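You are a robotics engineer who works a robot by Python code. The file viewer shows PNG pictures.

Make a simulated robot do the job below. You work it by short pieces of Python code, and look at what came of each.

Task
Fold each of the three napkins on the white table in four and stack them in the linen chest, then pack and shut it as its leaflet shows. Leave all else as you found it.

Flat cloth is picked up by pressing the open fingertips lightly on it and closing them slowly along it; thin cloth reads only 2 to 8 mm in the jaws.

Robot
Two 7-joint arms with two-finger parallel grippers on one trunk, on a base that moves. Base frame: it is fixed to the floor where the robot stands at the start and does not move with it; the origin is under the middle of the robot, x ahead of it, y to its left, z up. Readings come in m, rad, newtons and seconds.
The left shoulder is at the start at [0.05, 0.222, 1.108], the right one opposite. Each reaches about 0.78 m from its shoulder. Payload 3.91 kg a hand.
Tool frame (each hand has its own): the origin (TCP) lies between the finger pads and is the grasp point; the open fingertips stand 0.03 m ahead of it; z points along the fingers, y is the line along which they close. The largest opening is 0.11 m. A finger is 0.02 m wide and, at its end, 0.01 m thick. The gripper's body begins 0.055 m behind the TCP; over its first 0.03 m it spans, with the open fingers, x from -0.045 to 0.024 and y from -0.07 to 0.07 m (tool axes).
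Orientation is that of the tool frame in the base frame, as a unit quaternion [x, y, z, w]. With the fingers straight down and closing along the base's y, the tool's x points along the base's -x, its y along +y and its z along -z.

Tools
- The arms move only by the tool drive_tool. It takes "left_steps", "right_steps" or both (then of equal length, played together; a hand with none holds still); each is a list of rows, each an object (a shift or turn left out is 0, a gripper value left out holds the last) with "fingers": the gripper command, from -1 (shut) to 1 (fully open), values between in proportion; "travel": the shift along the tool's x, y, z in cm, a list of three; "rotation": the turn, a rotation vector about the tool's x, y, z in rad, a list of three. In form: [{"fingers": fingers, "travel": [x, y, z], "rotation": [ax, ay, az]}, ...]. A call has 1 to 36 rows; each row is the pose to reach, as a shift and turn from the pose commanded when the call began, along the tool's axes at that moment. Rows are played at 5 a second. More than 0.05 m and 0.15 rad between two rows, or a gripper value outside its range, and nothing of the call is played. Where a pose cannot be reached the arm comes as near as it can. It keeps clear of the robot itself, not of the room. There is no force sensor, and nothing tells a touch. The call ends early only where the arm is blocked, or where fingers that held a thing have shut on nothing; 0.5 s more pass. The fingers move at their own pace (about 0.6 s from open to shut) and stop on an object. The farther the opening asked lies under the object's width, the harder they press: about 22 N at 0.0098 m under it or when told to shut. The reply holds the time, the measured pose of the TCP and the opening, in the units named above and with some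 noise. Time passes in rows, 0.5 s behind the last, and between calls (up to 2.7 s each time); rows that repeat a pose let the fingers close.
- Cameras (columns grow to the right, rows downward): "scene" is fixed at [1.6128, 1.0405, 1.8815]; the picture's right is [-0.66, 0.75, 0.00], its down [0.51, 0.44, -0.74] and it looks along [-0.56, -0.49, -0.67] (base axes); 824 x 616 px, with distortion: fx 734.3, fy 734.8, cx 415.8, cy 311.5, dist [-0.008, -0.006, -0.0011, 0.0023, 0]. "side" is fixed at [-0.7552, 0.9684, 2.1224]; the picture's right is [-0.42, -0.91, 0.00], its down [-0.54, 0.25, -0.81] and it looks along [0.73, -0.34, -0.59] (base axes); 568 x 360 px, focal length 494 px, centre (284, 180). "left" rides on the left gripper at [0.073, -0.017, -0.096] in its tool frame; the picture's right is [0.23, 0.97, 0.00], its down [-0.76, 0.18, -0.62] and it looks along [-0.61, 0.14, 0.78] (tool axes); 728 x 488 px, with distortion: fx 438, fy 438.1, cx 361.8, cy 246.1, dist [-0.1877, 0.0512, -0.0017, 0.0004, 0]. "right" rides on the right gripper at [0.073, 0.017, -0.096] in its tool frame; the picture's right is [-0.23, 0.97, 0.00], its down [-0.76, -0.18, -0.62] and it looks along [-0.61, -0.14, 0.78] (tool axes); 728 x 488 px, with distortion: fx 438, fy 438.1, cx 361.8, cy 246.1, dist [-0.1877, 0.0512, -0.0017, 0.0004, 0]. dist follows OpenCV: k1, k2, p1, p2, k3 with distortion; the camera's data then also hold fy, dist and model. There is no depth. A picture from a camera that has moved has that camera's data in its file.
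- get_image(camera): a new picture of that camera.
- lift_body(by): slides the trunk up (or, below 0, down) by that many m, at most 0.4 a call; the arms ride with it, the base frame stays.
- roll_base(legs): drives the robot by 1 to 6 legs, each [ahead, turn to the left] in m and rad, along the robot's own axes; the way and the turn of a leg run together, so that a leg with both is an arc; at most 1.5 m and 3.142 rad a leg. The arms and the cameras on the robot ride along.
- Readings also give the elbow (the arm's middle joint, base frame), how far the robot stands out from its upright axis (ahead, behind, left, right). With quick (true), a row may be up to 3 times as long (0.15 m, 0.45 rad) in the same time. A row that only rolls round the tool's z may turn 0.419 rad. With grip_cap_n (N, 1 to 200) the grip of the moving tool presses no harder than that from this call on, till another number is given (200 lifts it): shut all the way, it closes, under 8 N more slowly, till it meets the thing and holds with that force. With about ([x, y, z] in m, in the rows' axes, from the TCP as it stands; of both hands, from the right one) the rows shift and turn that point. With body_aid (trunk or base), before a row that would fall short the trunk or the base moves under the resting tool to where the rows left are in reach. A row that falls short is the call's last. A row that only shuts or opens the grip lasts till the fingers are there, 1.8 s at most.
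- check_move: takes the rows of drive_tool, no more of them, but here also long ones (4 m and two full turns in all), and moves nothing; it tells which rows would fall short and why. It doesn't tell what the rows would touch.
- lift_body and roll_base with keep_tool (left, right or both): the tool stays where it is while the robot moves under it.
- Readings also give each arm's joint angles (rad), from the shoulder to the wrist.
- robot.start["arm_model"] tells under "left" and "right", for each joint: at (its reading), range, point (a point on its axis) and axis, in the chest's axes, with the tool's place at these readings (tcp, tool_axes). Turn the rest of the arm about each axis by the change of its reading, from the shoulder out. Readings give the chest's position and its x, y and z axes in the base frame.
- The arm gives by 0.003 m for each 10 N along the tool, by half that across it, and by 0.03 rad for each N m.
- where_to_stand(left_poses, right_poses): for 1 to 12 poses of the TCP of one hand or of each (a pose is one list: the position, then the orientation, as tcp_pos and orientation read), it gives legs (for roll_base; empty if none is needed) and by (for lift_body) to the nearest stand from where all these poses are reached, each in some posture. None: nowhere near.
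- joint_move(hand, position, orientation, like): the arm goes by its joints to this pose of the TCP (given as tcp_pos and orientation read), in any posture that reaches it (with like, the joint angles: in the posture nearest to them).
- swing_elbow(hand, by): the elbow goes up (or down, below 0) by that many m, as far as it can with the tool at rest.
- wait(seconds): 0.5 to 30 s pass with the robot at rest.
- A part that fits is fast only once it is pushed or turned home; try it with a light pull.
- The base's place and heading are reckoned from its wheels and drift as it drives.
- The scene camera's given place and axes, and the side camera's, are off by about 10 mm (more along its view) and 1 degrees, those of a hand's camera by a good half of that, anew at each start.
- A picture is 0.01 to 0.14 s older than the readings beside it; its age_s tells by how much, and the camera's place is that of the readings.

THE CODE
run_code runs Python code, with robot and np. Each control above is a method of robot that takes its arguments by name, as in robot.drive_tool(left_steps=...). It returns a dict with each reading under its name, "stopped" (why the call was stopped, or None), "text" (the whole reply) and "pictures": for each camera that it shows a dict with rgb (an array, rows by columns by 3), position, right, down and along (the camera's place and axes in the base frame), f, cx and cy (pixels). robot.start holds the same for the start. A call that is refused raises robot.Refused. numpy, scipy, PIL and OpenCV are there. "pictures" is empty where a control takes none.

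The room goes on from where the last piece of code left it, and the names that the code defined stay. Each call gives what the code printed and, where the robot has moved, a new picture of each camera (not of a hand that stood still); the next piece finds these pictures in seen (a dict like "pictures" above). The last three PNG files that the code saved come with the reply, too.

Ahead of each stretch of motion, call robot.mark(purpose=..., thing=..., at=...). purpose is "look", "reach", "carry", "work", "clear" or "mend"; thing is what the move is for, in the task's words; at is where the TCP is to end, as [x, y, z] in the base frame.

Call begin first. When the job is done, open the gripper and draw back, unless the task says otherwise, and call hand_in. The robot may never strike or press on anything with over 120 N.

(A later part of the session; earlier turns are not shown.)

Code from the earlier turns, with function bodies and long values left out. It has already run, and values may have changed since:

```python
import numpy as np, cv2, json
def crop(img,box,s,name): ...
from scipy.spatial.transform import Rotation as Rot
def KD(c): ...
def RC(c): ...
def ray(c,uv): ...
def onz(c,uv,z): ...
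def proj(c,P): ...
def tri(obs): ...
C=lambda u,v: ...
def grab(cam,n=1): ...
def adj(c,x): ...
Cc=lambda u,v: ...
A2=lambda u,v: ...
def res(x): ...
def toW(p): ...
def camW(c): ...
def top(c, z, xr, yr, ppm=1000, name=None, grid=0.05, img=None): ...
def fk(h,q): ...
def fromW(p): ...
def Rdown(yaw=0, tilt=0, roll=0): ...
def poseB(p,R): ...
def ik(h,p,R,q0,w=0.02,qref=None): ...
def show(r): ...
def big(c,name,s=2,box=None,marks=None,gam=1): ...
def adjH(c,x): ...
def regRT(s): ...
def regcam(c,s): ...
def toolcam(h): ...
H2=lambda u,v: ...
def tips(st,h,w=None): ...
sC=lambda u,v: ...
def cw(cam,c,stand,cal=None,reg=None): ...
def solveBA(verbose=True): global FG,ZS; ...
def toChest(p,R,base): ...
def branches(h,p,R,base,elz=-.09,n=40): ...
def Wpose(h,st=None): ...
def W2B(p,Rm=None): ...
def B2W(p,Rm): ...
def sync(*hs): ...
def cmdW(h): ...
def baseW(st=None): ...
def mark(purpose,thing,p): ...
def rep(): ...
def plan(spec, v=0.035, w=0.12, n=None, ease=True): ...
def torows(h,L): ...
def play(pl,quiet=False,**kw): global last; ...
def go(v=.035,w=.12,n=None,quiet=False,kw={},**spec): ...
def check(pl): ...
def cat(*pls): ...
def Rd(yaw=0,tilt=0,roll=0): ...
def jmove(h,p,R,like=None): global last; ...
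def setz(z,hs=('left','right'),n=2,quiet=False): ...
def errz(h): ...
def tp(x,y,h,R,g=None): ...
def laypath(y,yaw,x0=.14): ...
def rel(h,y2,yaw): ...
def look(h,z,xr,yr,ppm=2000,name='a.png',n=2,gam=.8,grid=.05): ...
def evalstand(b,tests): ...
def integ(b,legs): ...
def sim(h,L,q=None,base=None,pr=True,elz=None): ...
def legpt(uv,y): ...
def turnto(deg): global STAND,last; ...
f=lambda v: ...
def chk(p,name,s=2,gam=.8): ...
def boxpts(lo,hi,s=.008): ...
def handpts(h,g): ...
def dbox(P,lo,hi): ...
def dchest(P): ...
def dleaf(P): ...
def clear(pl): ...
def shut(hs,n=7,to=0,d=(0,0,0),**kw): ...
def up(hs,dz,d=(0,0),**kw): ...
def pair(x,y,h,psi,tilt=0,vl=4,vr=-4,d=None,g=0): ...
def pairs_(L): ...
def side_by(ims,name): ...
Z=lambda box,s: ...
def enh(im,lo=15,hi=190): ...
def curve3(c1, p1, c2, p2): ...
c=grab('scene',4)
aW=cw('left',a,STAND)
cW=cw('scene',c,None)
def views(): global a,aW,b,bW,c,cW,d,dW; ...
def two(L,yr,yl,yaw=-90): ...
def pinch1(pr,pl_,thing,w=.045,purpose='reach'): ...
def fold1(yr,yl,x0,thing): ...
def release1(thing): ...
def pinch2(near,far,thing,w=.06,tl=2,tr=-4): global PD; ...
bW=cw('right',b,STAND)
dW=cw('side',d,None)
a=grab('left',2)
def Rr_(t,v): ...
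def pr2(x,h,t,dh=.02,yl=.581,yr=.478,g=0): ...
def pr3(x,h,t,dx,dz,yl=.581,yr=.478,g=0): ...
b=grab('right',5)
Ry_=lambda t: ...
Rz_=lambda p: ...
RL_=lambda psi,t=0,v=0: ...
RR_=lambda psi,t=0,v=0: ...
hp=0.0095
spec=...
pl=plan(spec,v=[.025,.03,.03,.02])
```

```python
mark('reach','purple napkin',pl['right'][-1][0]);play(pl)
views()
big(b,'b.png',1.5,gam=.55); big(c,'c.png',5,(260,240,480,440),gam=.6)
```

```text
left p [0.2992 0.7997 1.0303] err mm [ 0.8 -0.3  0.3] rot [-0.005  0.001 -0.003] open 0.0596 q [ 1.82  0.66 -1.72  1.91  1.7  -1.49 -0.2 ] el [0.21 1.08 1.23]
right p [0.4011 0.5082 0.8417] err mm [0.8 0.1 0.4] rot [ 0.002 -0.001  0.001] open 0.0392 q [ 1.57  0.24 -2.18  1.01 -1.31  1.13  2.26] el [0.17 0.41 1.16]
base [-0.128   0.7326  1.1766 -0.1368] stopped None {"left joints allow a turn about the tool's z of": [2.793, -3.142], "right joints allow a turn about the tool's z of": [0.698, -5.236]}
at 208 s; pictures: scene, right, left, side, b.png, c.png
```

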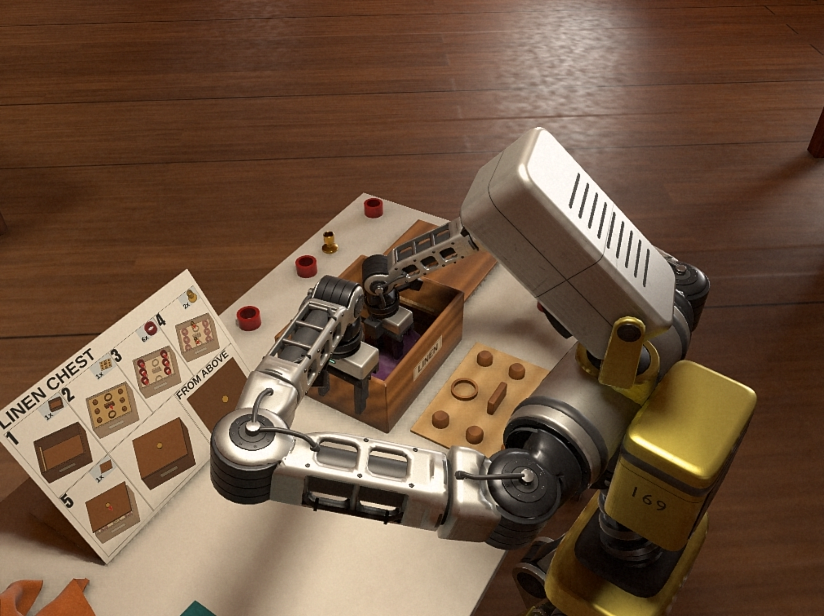

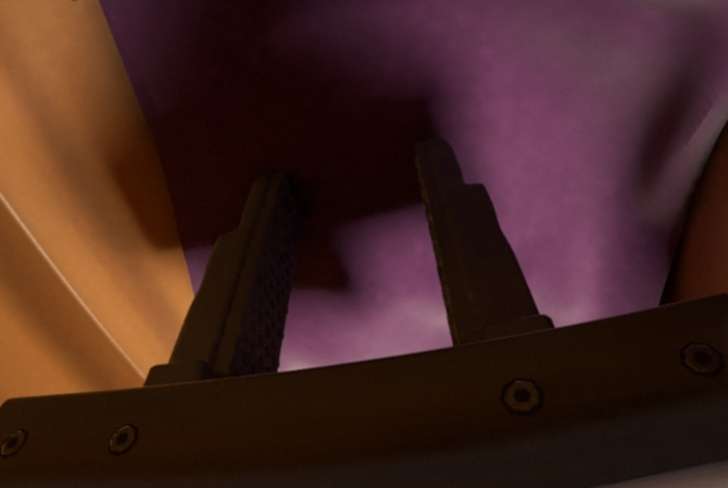

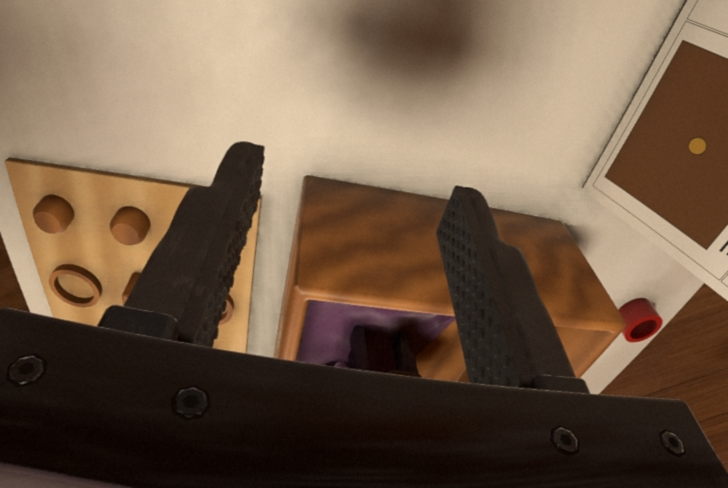

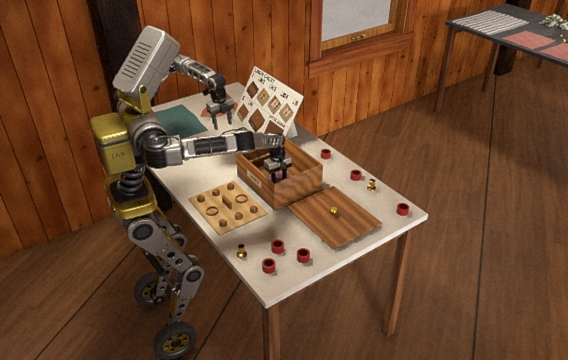

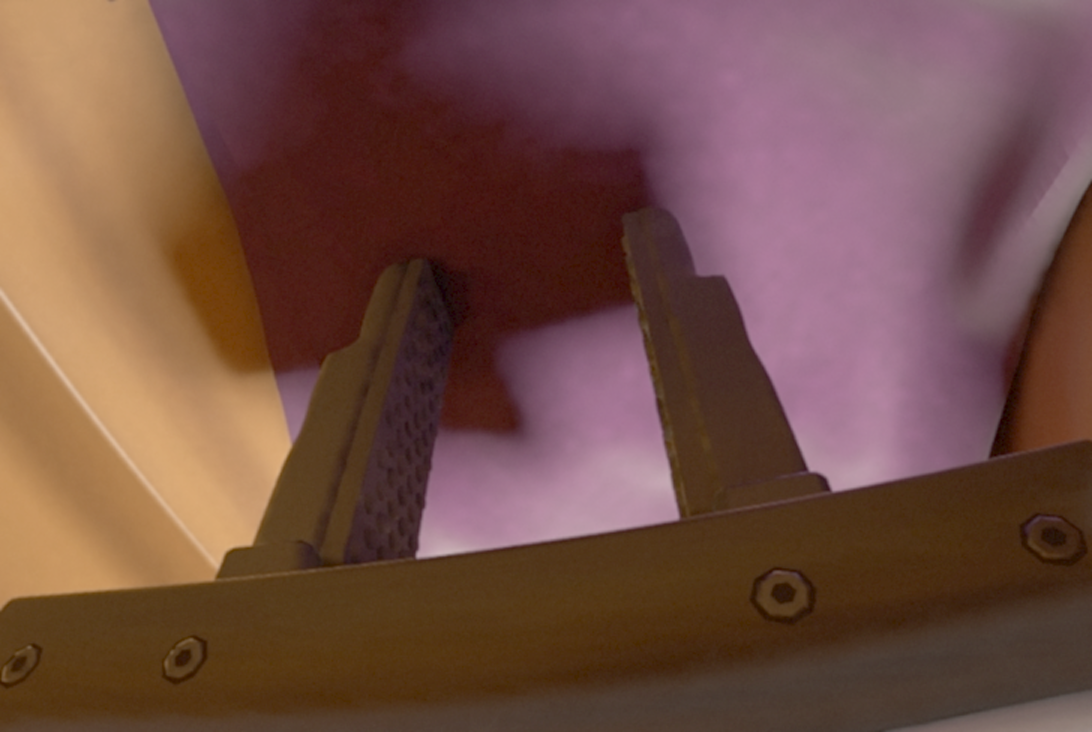

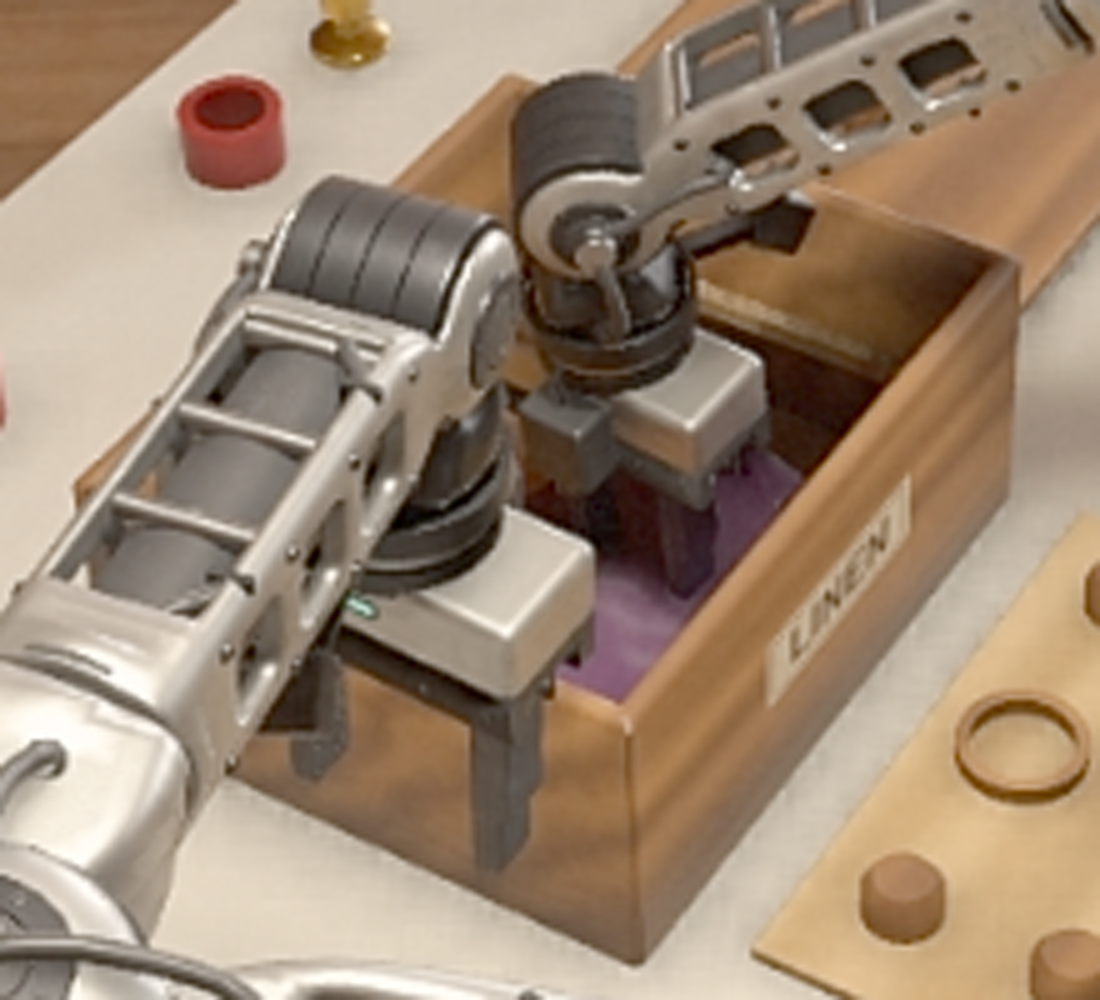

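```python
pl=plan(dict(right=[tp(.402,.506,.009,RR_(-95.5,0,6),.04),tp(.444,.524,.009,RR_(-84,0,6),.04)]),v=[.002,.008]);check(pl);clear(pl)
mark('work','purple napkin',pl['right'][-1][0]);play(pl)
views()
big(b,'b.png',1.5,gam=.55); big(c,'c.png',5,(260,240,480,440),gam=.6);B=look('right',.812,(.28,.55),(.39,.68),2500,'a.png',gam=.5,grid=.025)
```

```text
9 every row is in reach
{'hh': (0.171, 8), 'ch': (0.0185, 8), 'leaf': (0.1296, 8), 'zmin': (0.808, 2)}
left p [0.299  0.7996 1.0305] err mm [ 0.6 -0.4  0.5] rot [-0.005  0.003 -0.001] open 0.0596 q [ 1.82  0.66 -1.72  1.91  1.7  -1.5  -0.2 ] el [0.21 1.08 1.23]
right p [0.4437 0.5264 0.8413] err mm [-0.  -0.7  2.5] rot [-0.     0.002 -0.003] open 0.0392 q [ 1.46  0.05 -2.11  0.6  -1.28  1.21  1.87] el [0.18 0.47 1.13]
base [-0.1283  0.7328  1.1765 -0.1368] stopped None {"right joints allow a turn about the tool's z of": [1.047, -4.887]}
at 210 s; pictures: scene, right, side, b.png, c.png, a.png
```

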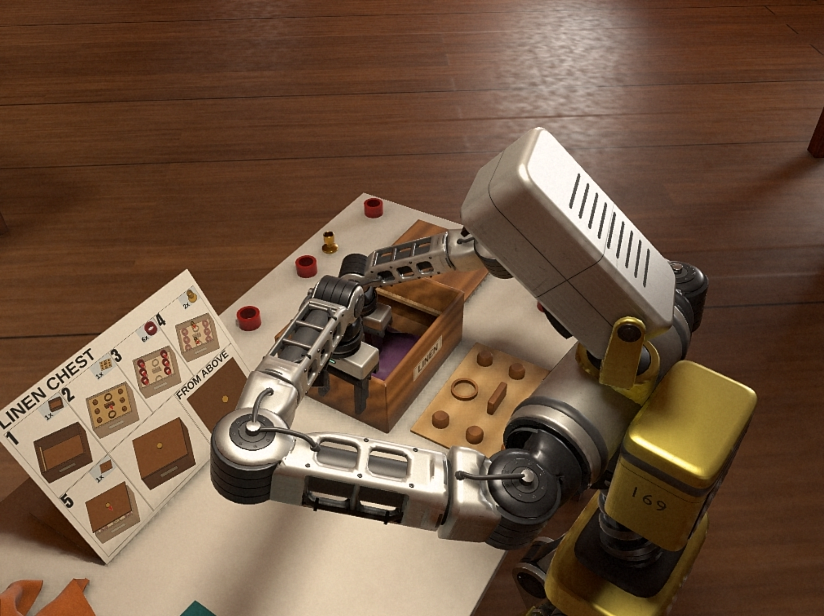

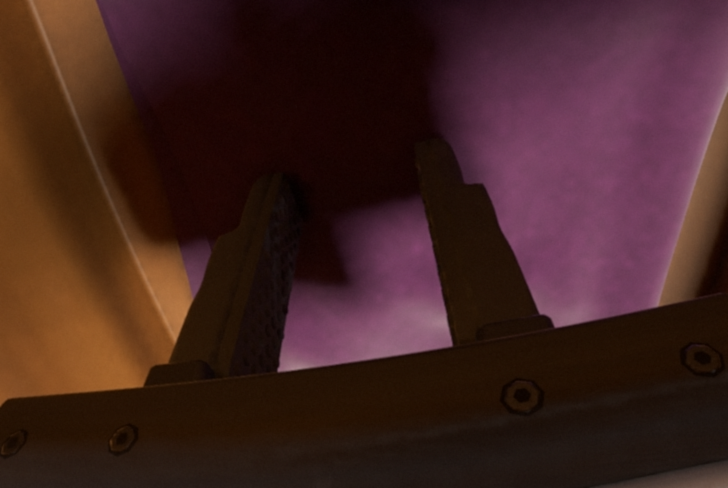

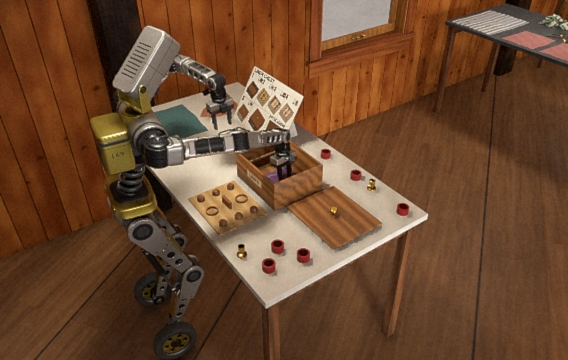

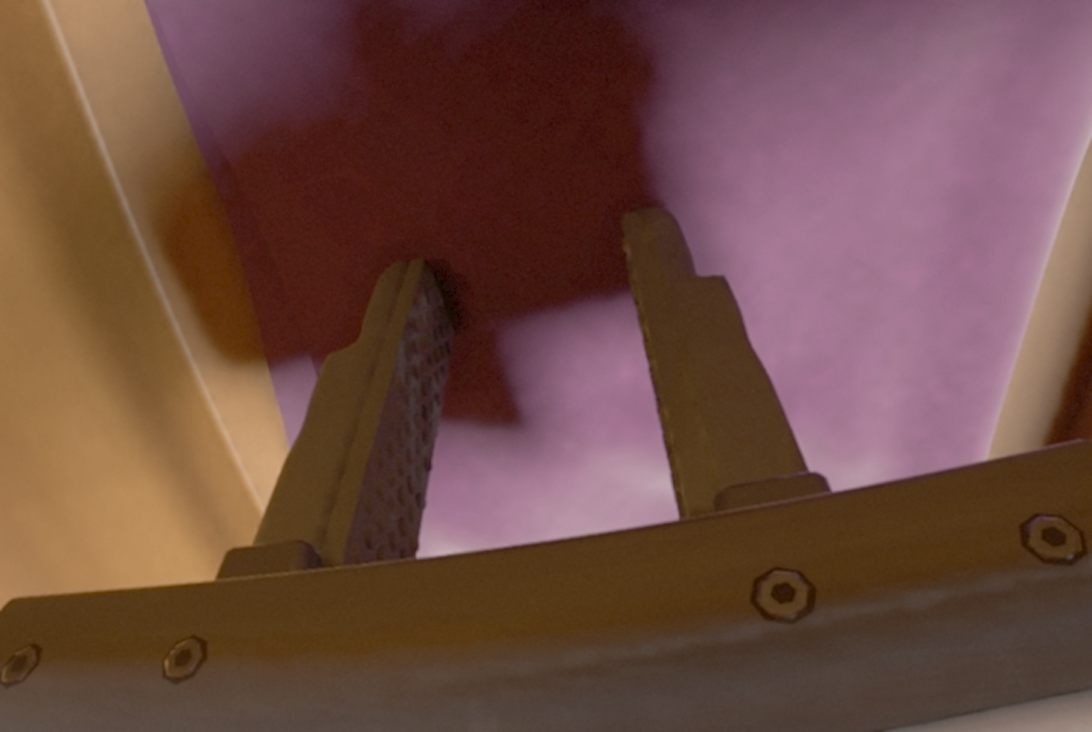

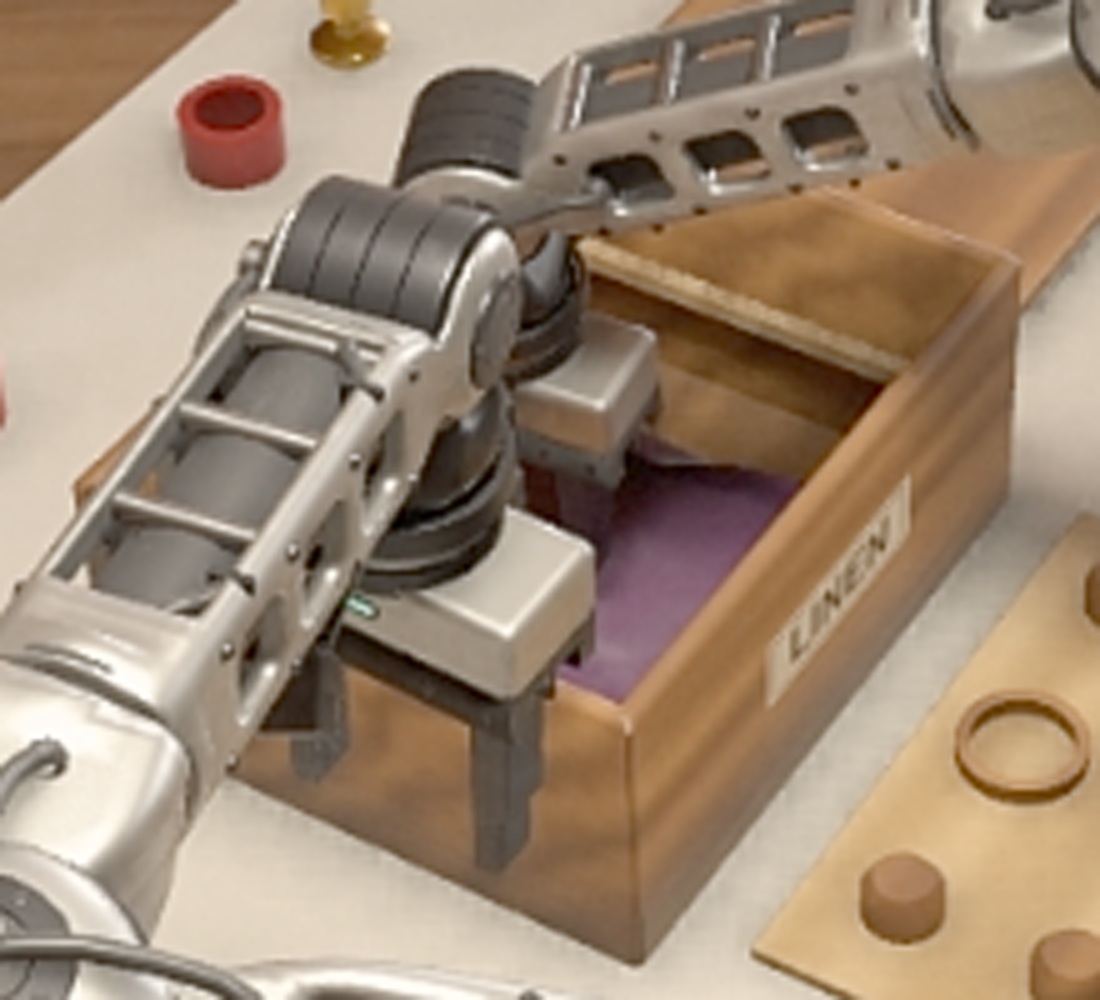

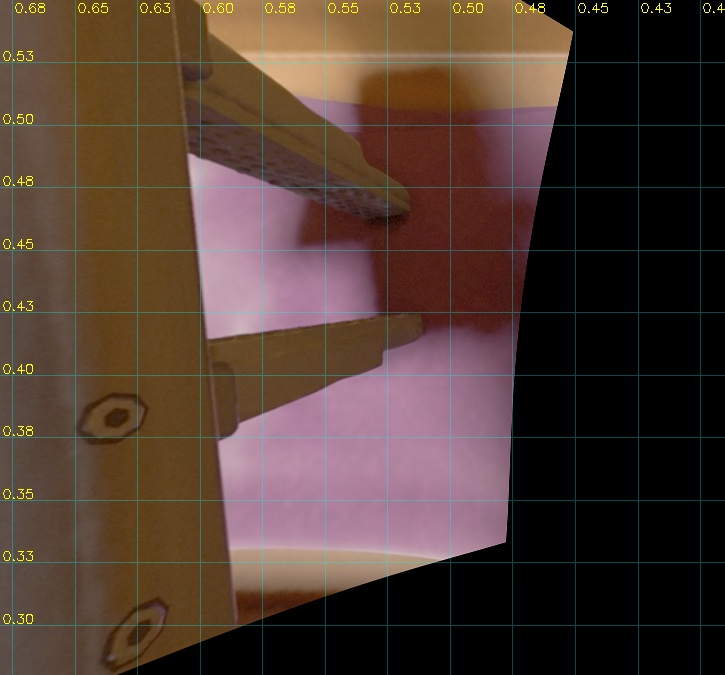

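```python
spec=dict(left=[tp(.295,.83,.20,RL_(-90,3,0),.06),tp(.28,.90,.19,RL_(-90,2,0),.065),tp(.265,.97,.18,RL_(-95,0,0),.07)],
 right=[tp(.442,.524,.04,RR_(-85,0,5),.04),tp(.43,.52,.11,RR_(-88,0,2),.043),tp(.40,.515,.175,RR_(-90,0,-4),.045)])
pl=plan(spec,v=[.025,.035,.035]);check(pl);clear(pl)
mark('clear','purple napkin',pl['right'][-1][0]);play(pl)
views()
big(b,'b.png',1.5,gam=.55); big(c,'c.png',5,(260,240,480,440),gam=.6);B=look('right',.812,(.28,.55),(.39,.68),2500,'a.png',gam=.5,grid=.025)
```

```text
7 every row is in reach
{'hh': (0.181, 0), 'ch': (0.0189, 0), 'leaf': (0.1308, 0), 'zmin': (0.8182, 0)}
left p [0.2661 0.9695 1.0099] err mm [ 1.1 -0.5 -0.1] rot [-0.004  0.001 -0.   ] open 0.0688 q [ 1.82  1.25 -1.76  2.14  1.66 -1.56 -0.64] el [0.1 1.2 1.2]
right p [0.4008 0.5125 1.0058] err mm [ 0.8 -0.4  0.9] rot [0.001 0.003 0.001] open 0.0451 q [ 1.85  0.4  -2.03  1.18 -1.13  1.34  2.09] el [0.15 0.37 1.25]
base [-0.1279  0.7326  1.176  -0.1368] stopped None {"left joints allow a turn about the tool's z of": [2.269, -3.665], "right joints allow a turn about the tool's z of": [1.047, -5.061]}
at 212 s; pictures: scene, right, left, side, b.png, c.png, a.png
```

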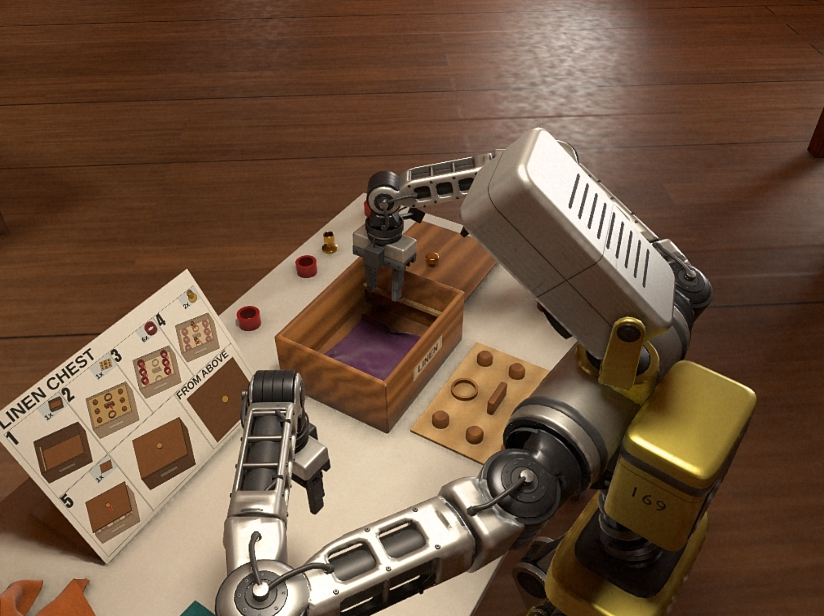

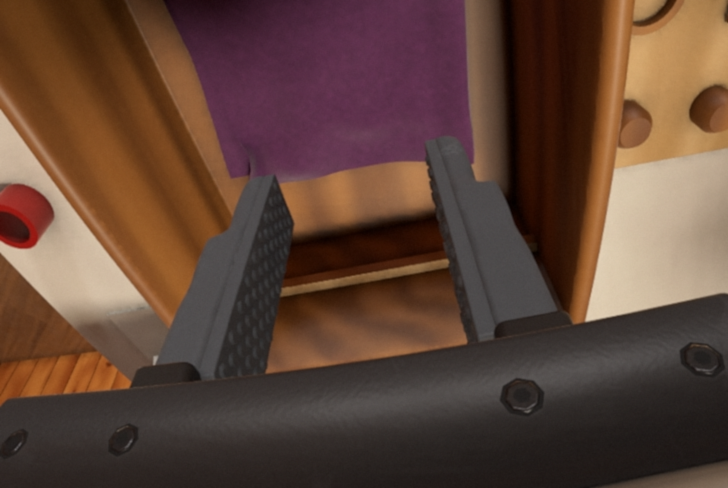

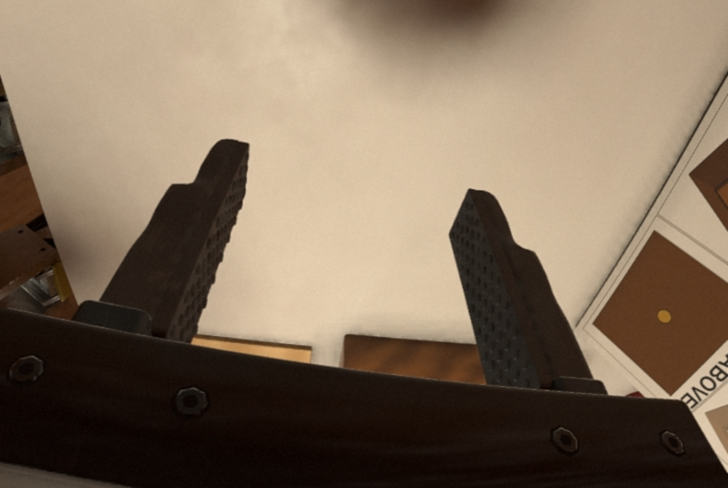

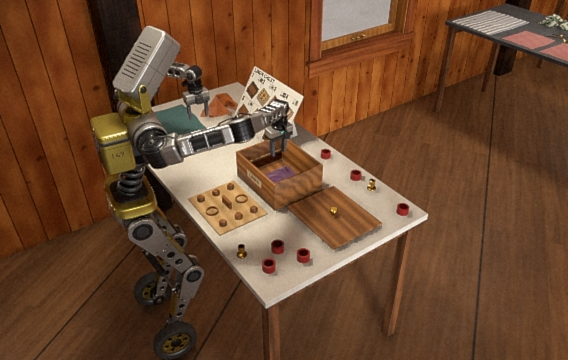

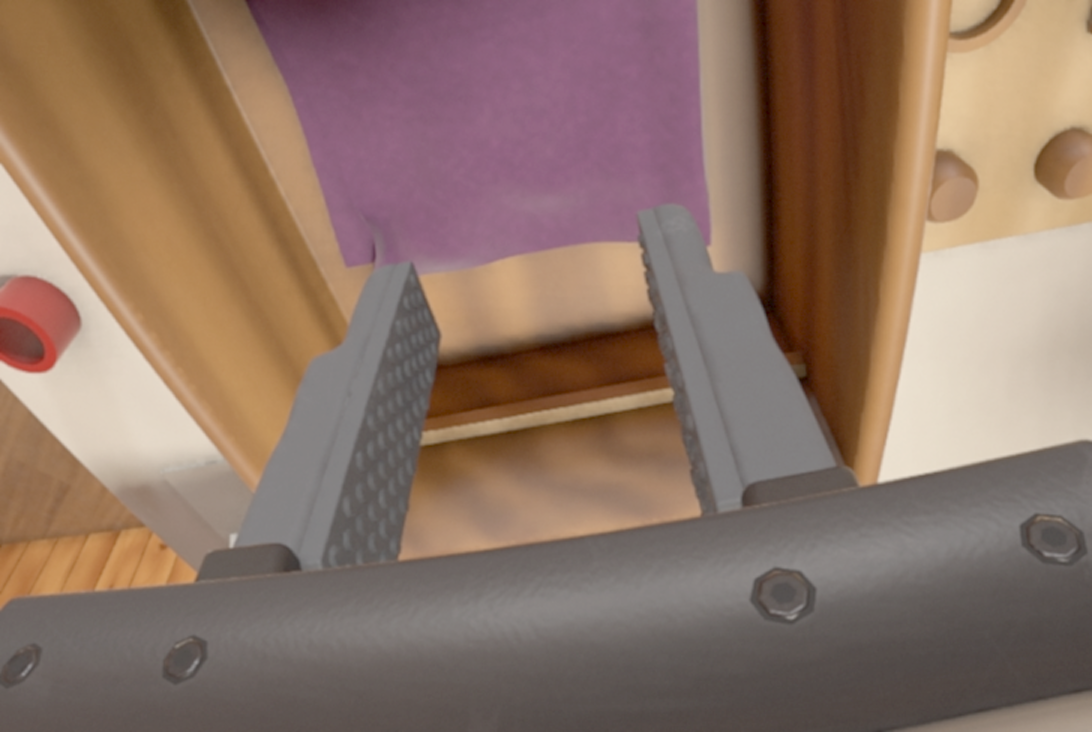

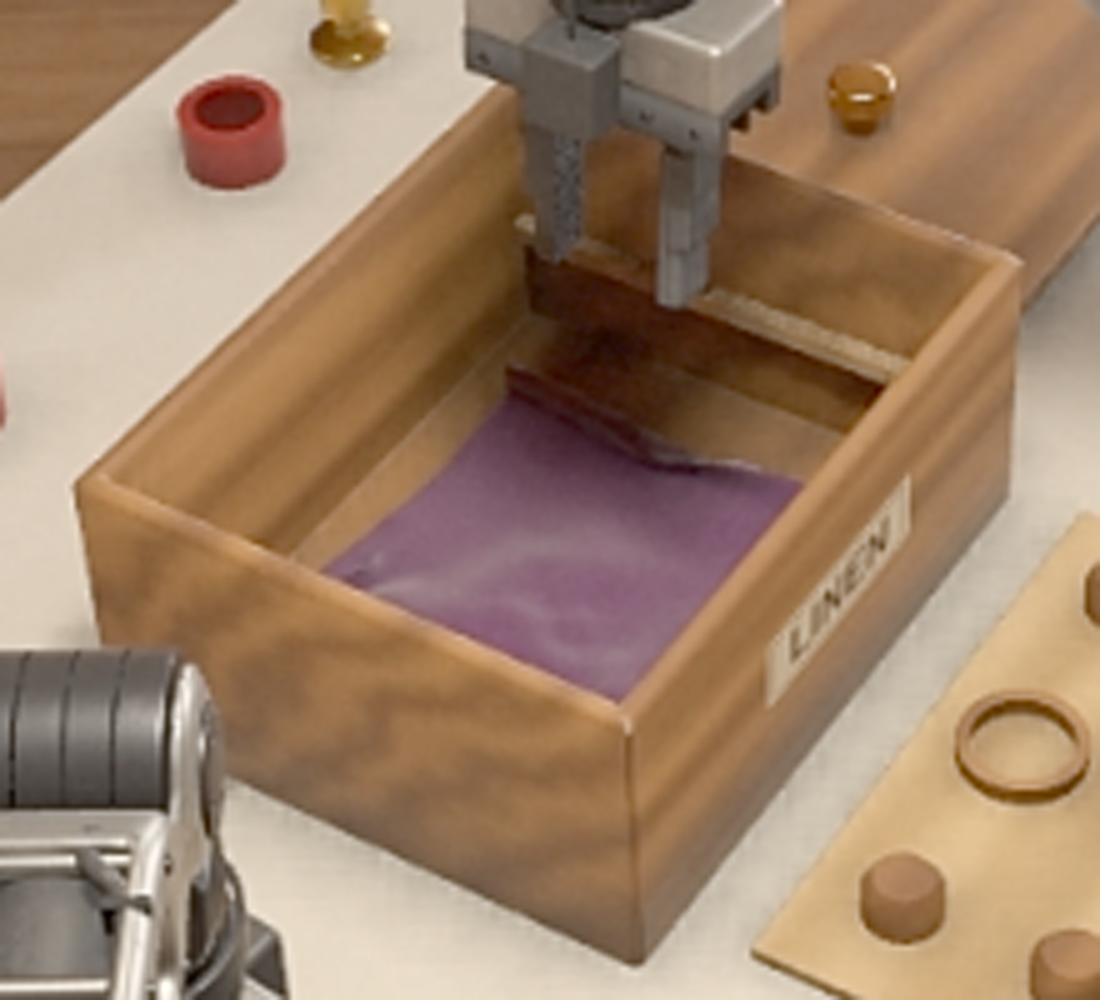

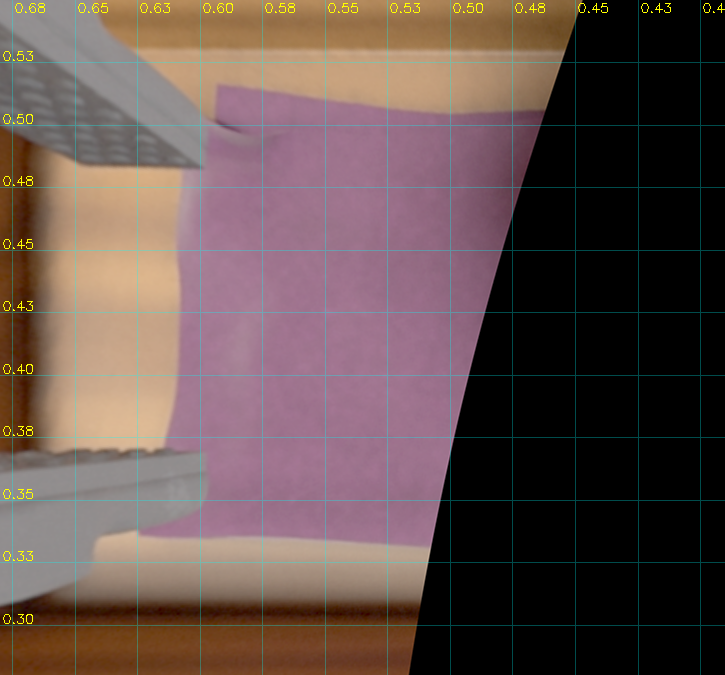

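```python
mark('reach','teal napkin',np.array([.19,1.065,1.01]))
turnto(7.5);rep()
views()
top(dW,.801,(-.02,.75),(.95,1.55),1200,'a.png',.05)
big(a,'b.png',1.5,gam=.8)
```

```text
left p [0.1891 1.065  1.0101] err mm [0. 0. 0.] rot [0. 0. 0.] open 0.0688 q [ 1.82  1.25 -1.76  2.14  1.66 -1.56 -0.64] el [-0.03  1.25  1.2 ]
right p [0.4405 0.6607 1.0054] err mm [0. 0. 0.] rot [0. 0. 0.] open 0.0451 q [ 1.85  0.4  -2.03  1.17 -1.13  1.34  2.09] el [0.23 0.46 1.25]
base [-0.1277  0.7322  1.176   0.1332] stopped None {}
left p [0.1891 1.065  1.0101] err mm [0. 0. 0.] rot [0. 0. 0.] open 0.0688 q [ 1.82  1.25 -1.76  2.14  1.66 -1.56 -0.64] el [-0.03  1.25  1.2 ]
right p [0.4405 0.6607 1.0054] err mm [0. 0. 0.] rot [0. 0. 0.] open 0.0451 q [ 1.85  0.4  -2.03  1.17 -1.13  1.34  2.09] el [0.23 0.46 1.25]
base [-0.1277  0.7322  1.176   0.1332] stopped None {}
at 213 s; pictures: scene, right, left, side, a.png, b.png
```

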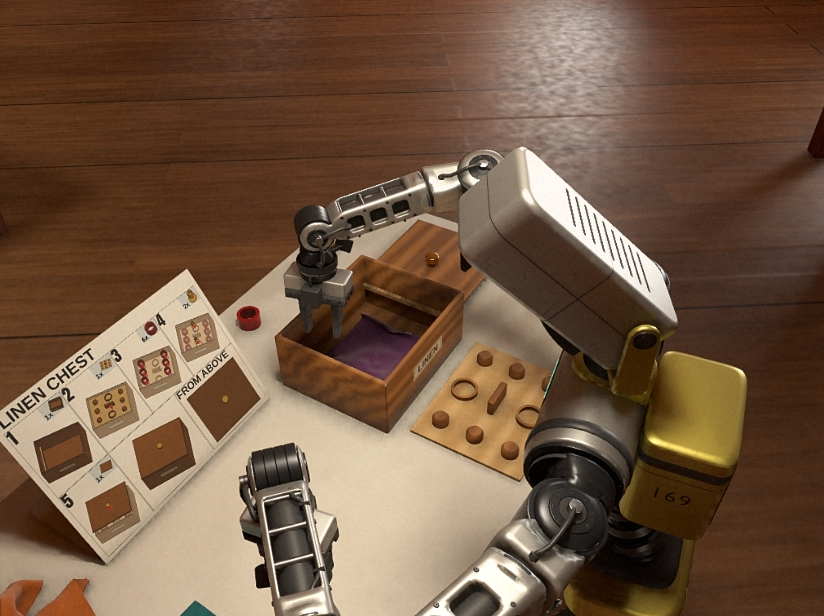

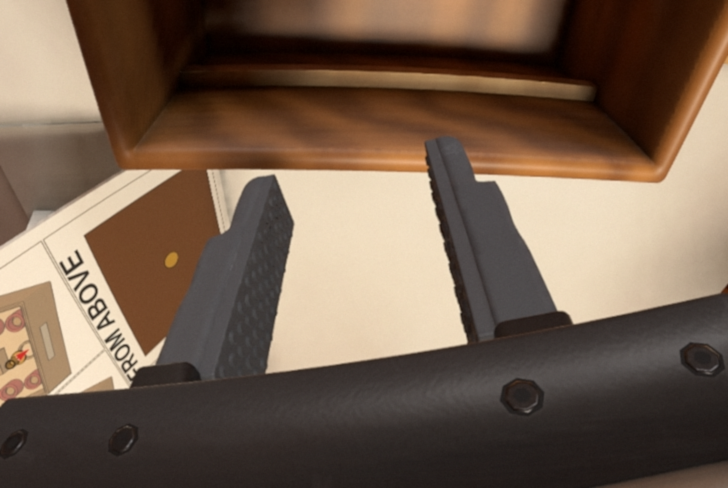

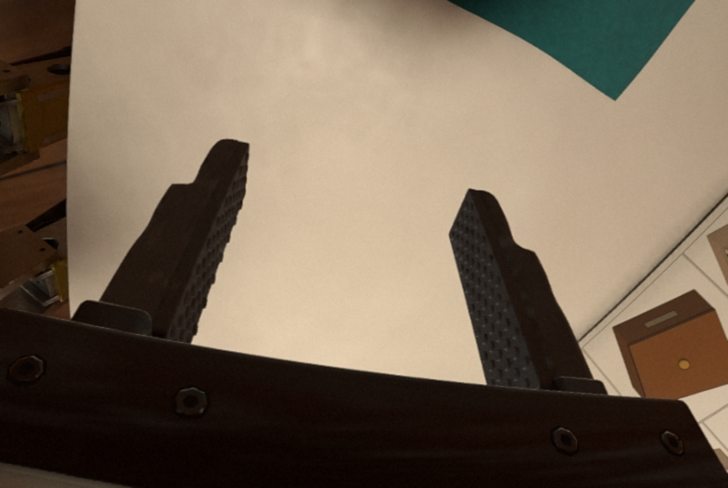

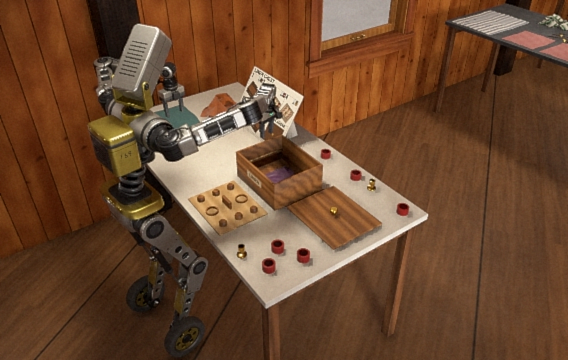

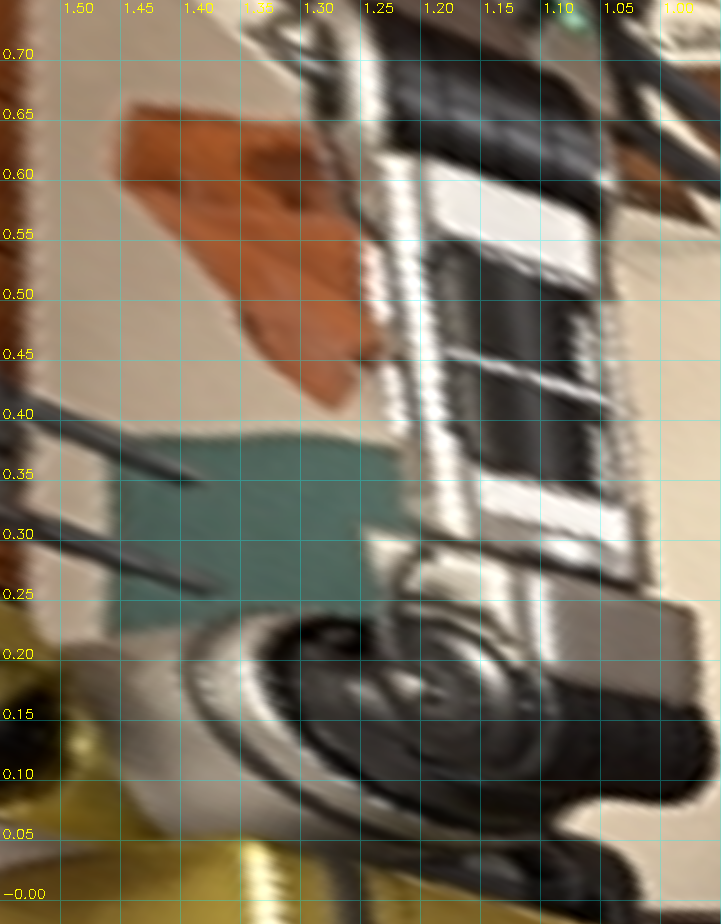

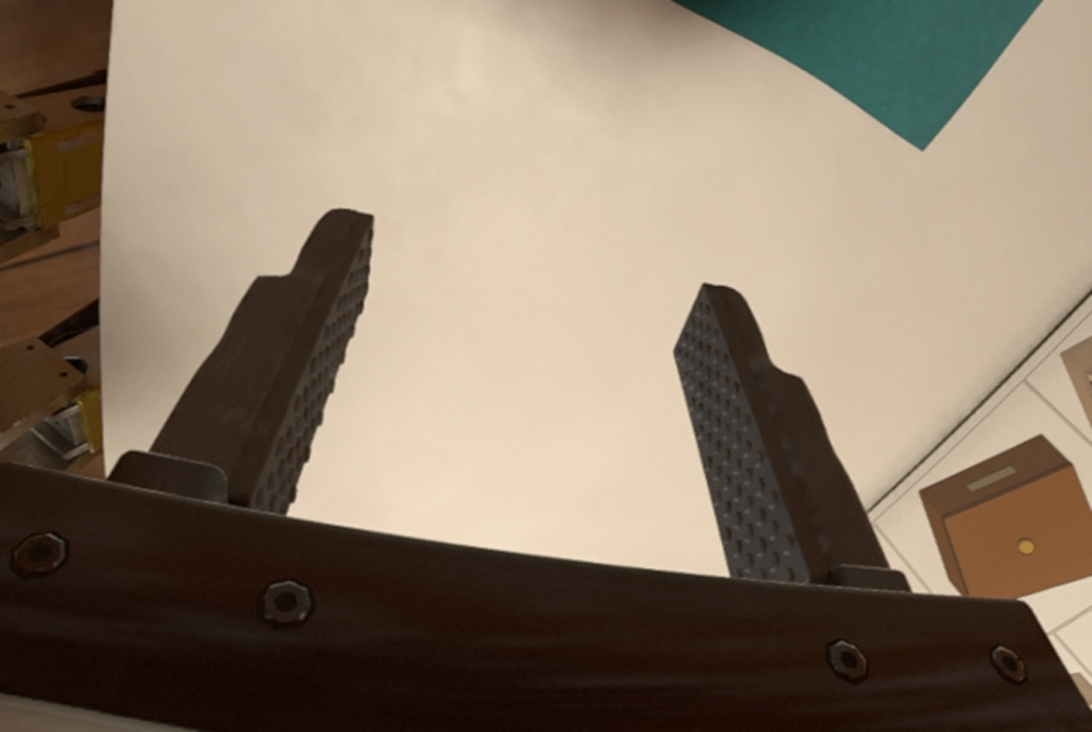

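```python
print(onz(aW,np.array([[923,150],[672,0],[1040,0]])/1.5,.801))
print(robot.start['arm_model']['left']['range'])
w_=.10
spec=dict(left=[tp(.203,1.13,.09,RL_(-90,0,0),.09),tp(.208,1.157,.03,RL_(-93.3,0,0),w_),tp(.208,1.157,-.0006,RL_(-93.3,0,0),w_)])
pl=plan(spec,v=[.035,.03,.012]);check(pl);clear(pl)
spec2=dict(left=spec['left']+[tp(.225,.752,-.0006,RL_(-90,0,0),w_)])
check(plan(spec2))
```

```text
[[0.3745 1.1143 0.801 ]
 [0.2275 1.1172 0.801 ]
 [0.3781 1.1965 0.801 ]]
[[-1.15192, 2.96706], [-0.40143, 2.56563], [-2.56563, 2.56563], [0.03491, 2.51327], [-2.86234, 2.86234], [-2.00713, 2.00713], [-3.00197, 3.00197]]
9 every row is in reach
{'hh': (0.3738, 0), 'ch': (0.3787, 0), 'leaf': (0.2444, 8), 'zmin': (0.7994, 8)}
24 every row is in reach
at 213 s; pictures: scene, side
```

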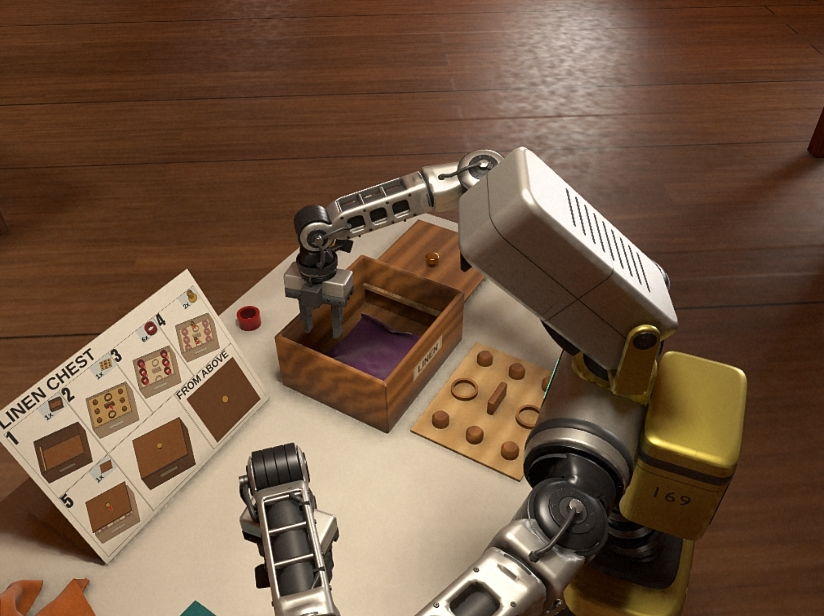

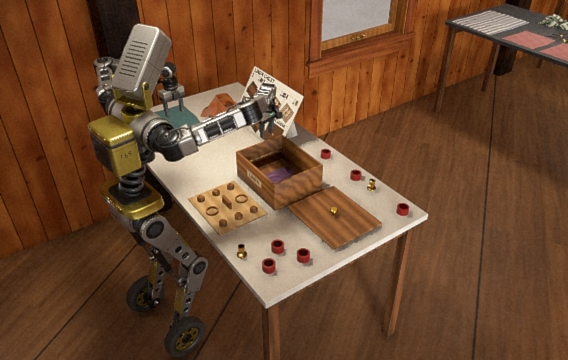

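```python
pl=plan(dict(left=[tp(.203,1.125,.09,RL_(-89,0,0),.09),tp(.208,1.15,.03,RL_(-92.4,0,0),w_),tp(.208,1.15,-.0006,RL_(-92.4,0,0),w_)]),v=[.035,.03,.012])
mark('reach','teal napkin',pl['left'][-1][0]);play(pl)
pl=plan(dict(left=[tp(.213,1.02,-.0006,RL_(-91.6,0,0),w_),tp(.219,.88,-.0006,RL_(-90.8,0,0),w_),tp(.225,.752,-.0006,RL_(-90,0,0),w_)],
  right=[tp(.39,.61,.18,Rd(-200),.045),tp(.31,.575,.18,Rd(-145),.045),tp(.235,.565,.15,Rd(-95),.045)]),v=.022,w=.14);check(pl);clear(pl)
```

```text
left p [0.2081 1.1505 0.8309] err mm [0.1 0.5 1.5] rot [-0.002  0.002 -0.002] open 0.0999 q [ 1.47  1.22 -1.98  1.77  1.43 -1.09 -1.16] el [-0.03  1.25  1.16]
right p [0.4401 0.6609 1.0061] err mm [-0.5  0.2  0.7] rot [ 0.002  0.    -0.   ] open 0.0451 q [ 1.85  0.4  -2.03  1.17 -1.13  1.34  2.09] el [0.23 0.46 1.25]
base [-0.1284  0.7323  1.1752  0.1332] stopped None {"left joints allow a turn about the tool's z of": [1.745, -4.189]}
21 every row is in reach
{'hh': (0.0377, 20), 'ch': (0.024, 20), 'leaf': (0.1471, 0), 'zmin': (0.7994, 0)}
at 215 s; pictures: scene, left, side
```

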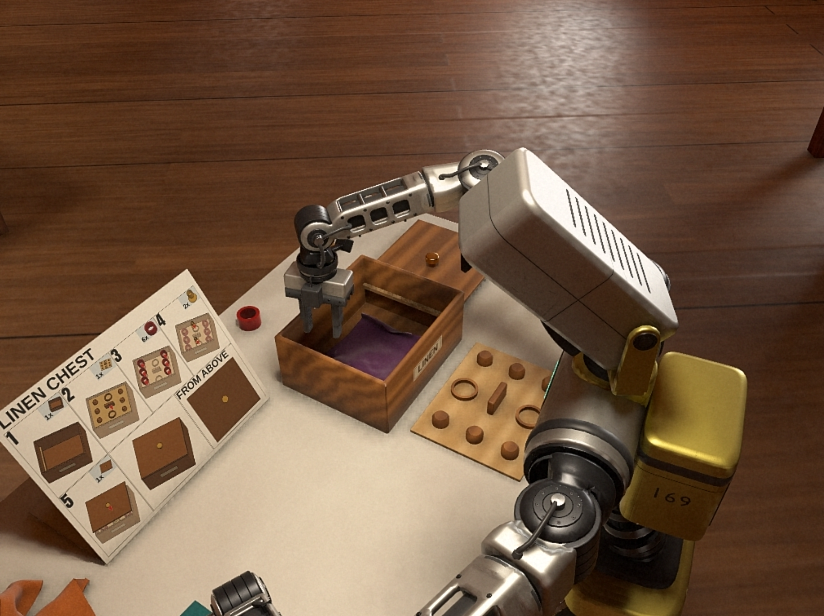

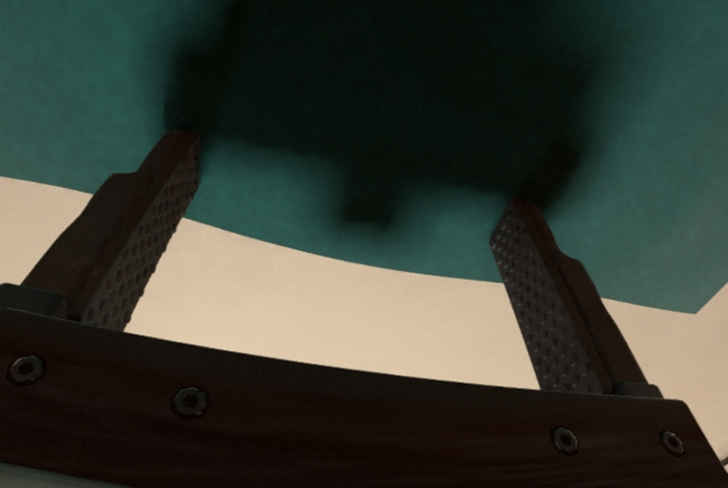

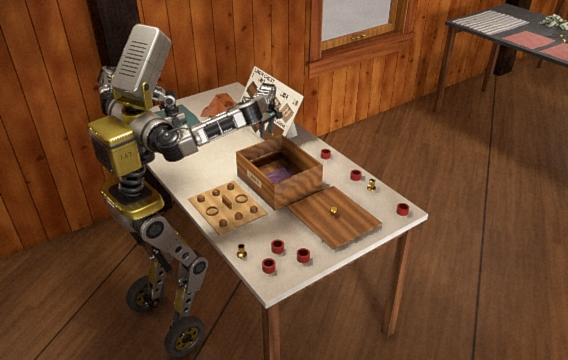

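```python
mark('carry','teal napkin',pl['left'][-1][0]);play(pl)
views()
top(cW,.801,(-.02,.5),(.65,1.15),1600,'a.png',.05)
top(dW,.801,(-.02,.5),(.65,1.15),1600,'b.png',.05)
```

```text
left p [0.2251 0.752  0.831 ] err mm [0.1 0.  1.6] rot [-0.002  0.    -0.003] open 0.0999 q [ 1.33  0.15 -1.83  1.67  1.3  -1.31 -0.12] el [0.17 1.02 1.1 ]
right p [0.2346 0.5654 0.9802] err mm [-0.4  0.4  0.2] rot [-0.003 -0.004 -0.   ] open 0.0451 q [ 1.92  1.03 -1.99  2.26 -1.51  1.37 -0.16] el [0.14 0.3  1.23]
base [-0.1281  0.7327  1.1762  0.1332] stopped None {"left joints allow a turn about the tool's z of": [2.793, -3.665], "right joints allow a turn about the tool's z of": [3.142, -2.793]}
at 220 s; pictures: scene, right, left, side, a.png, b.png
```

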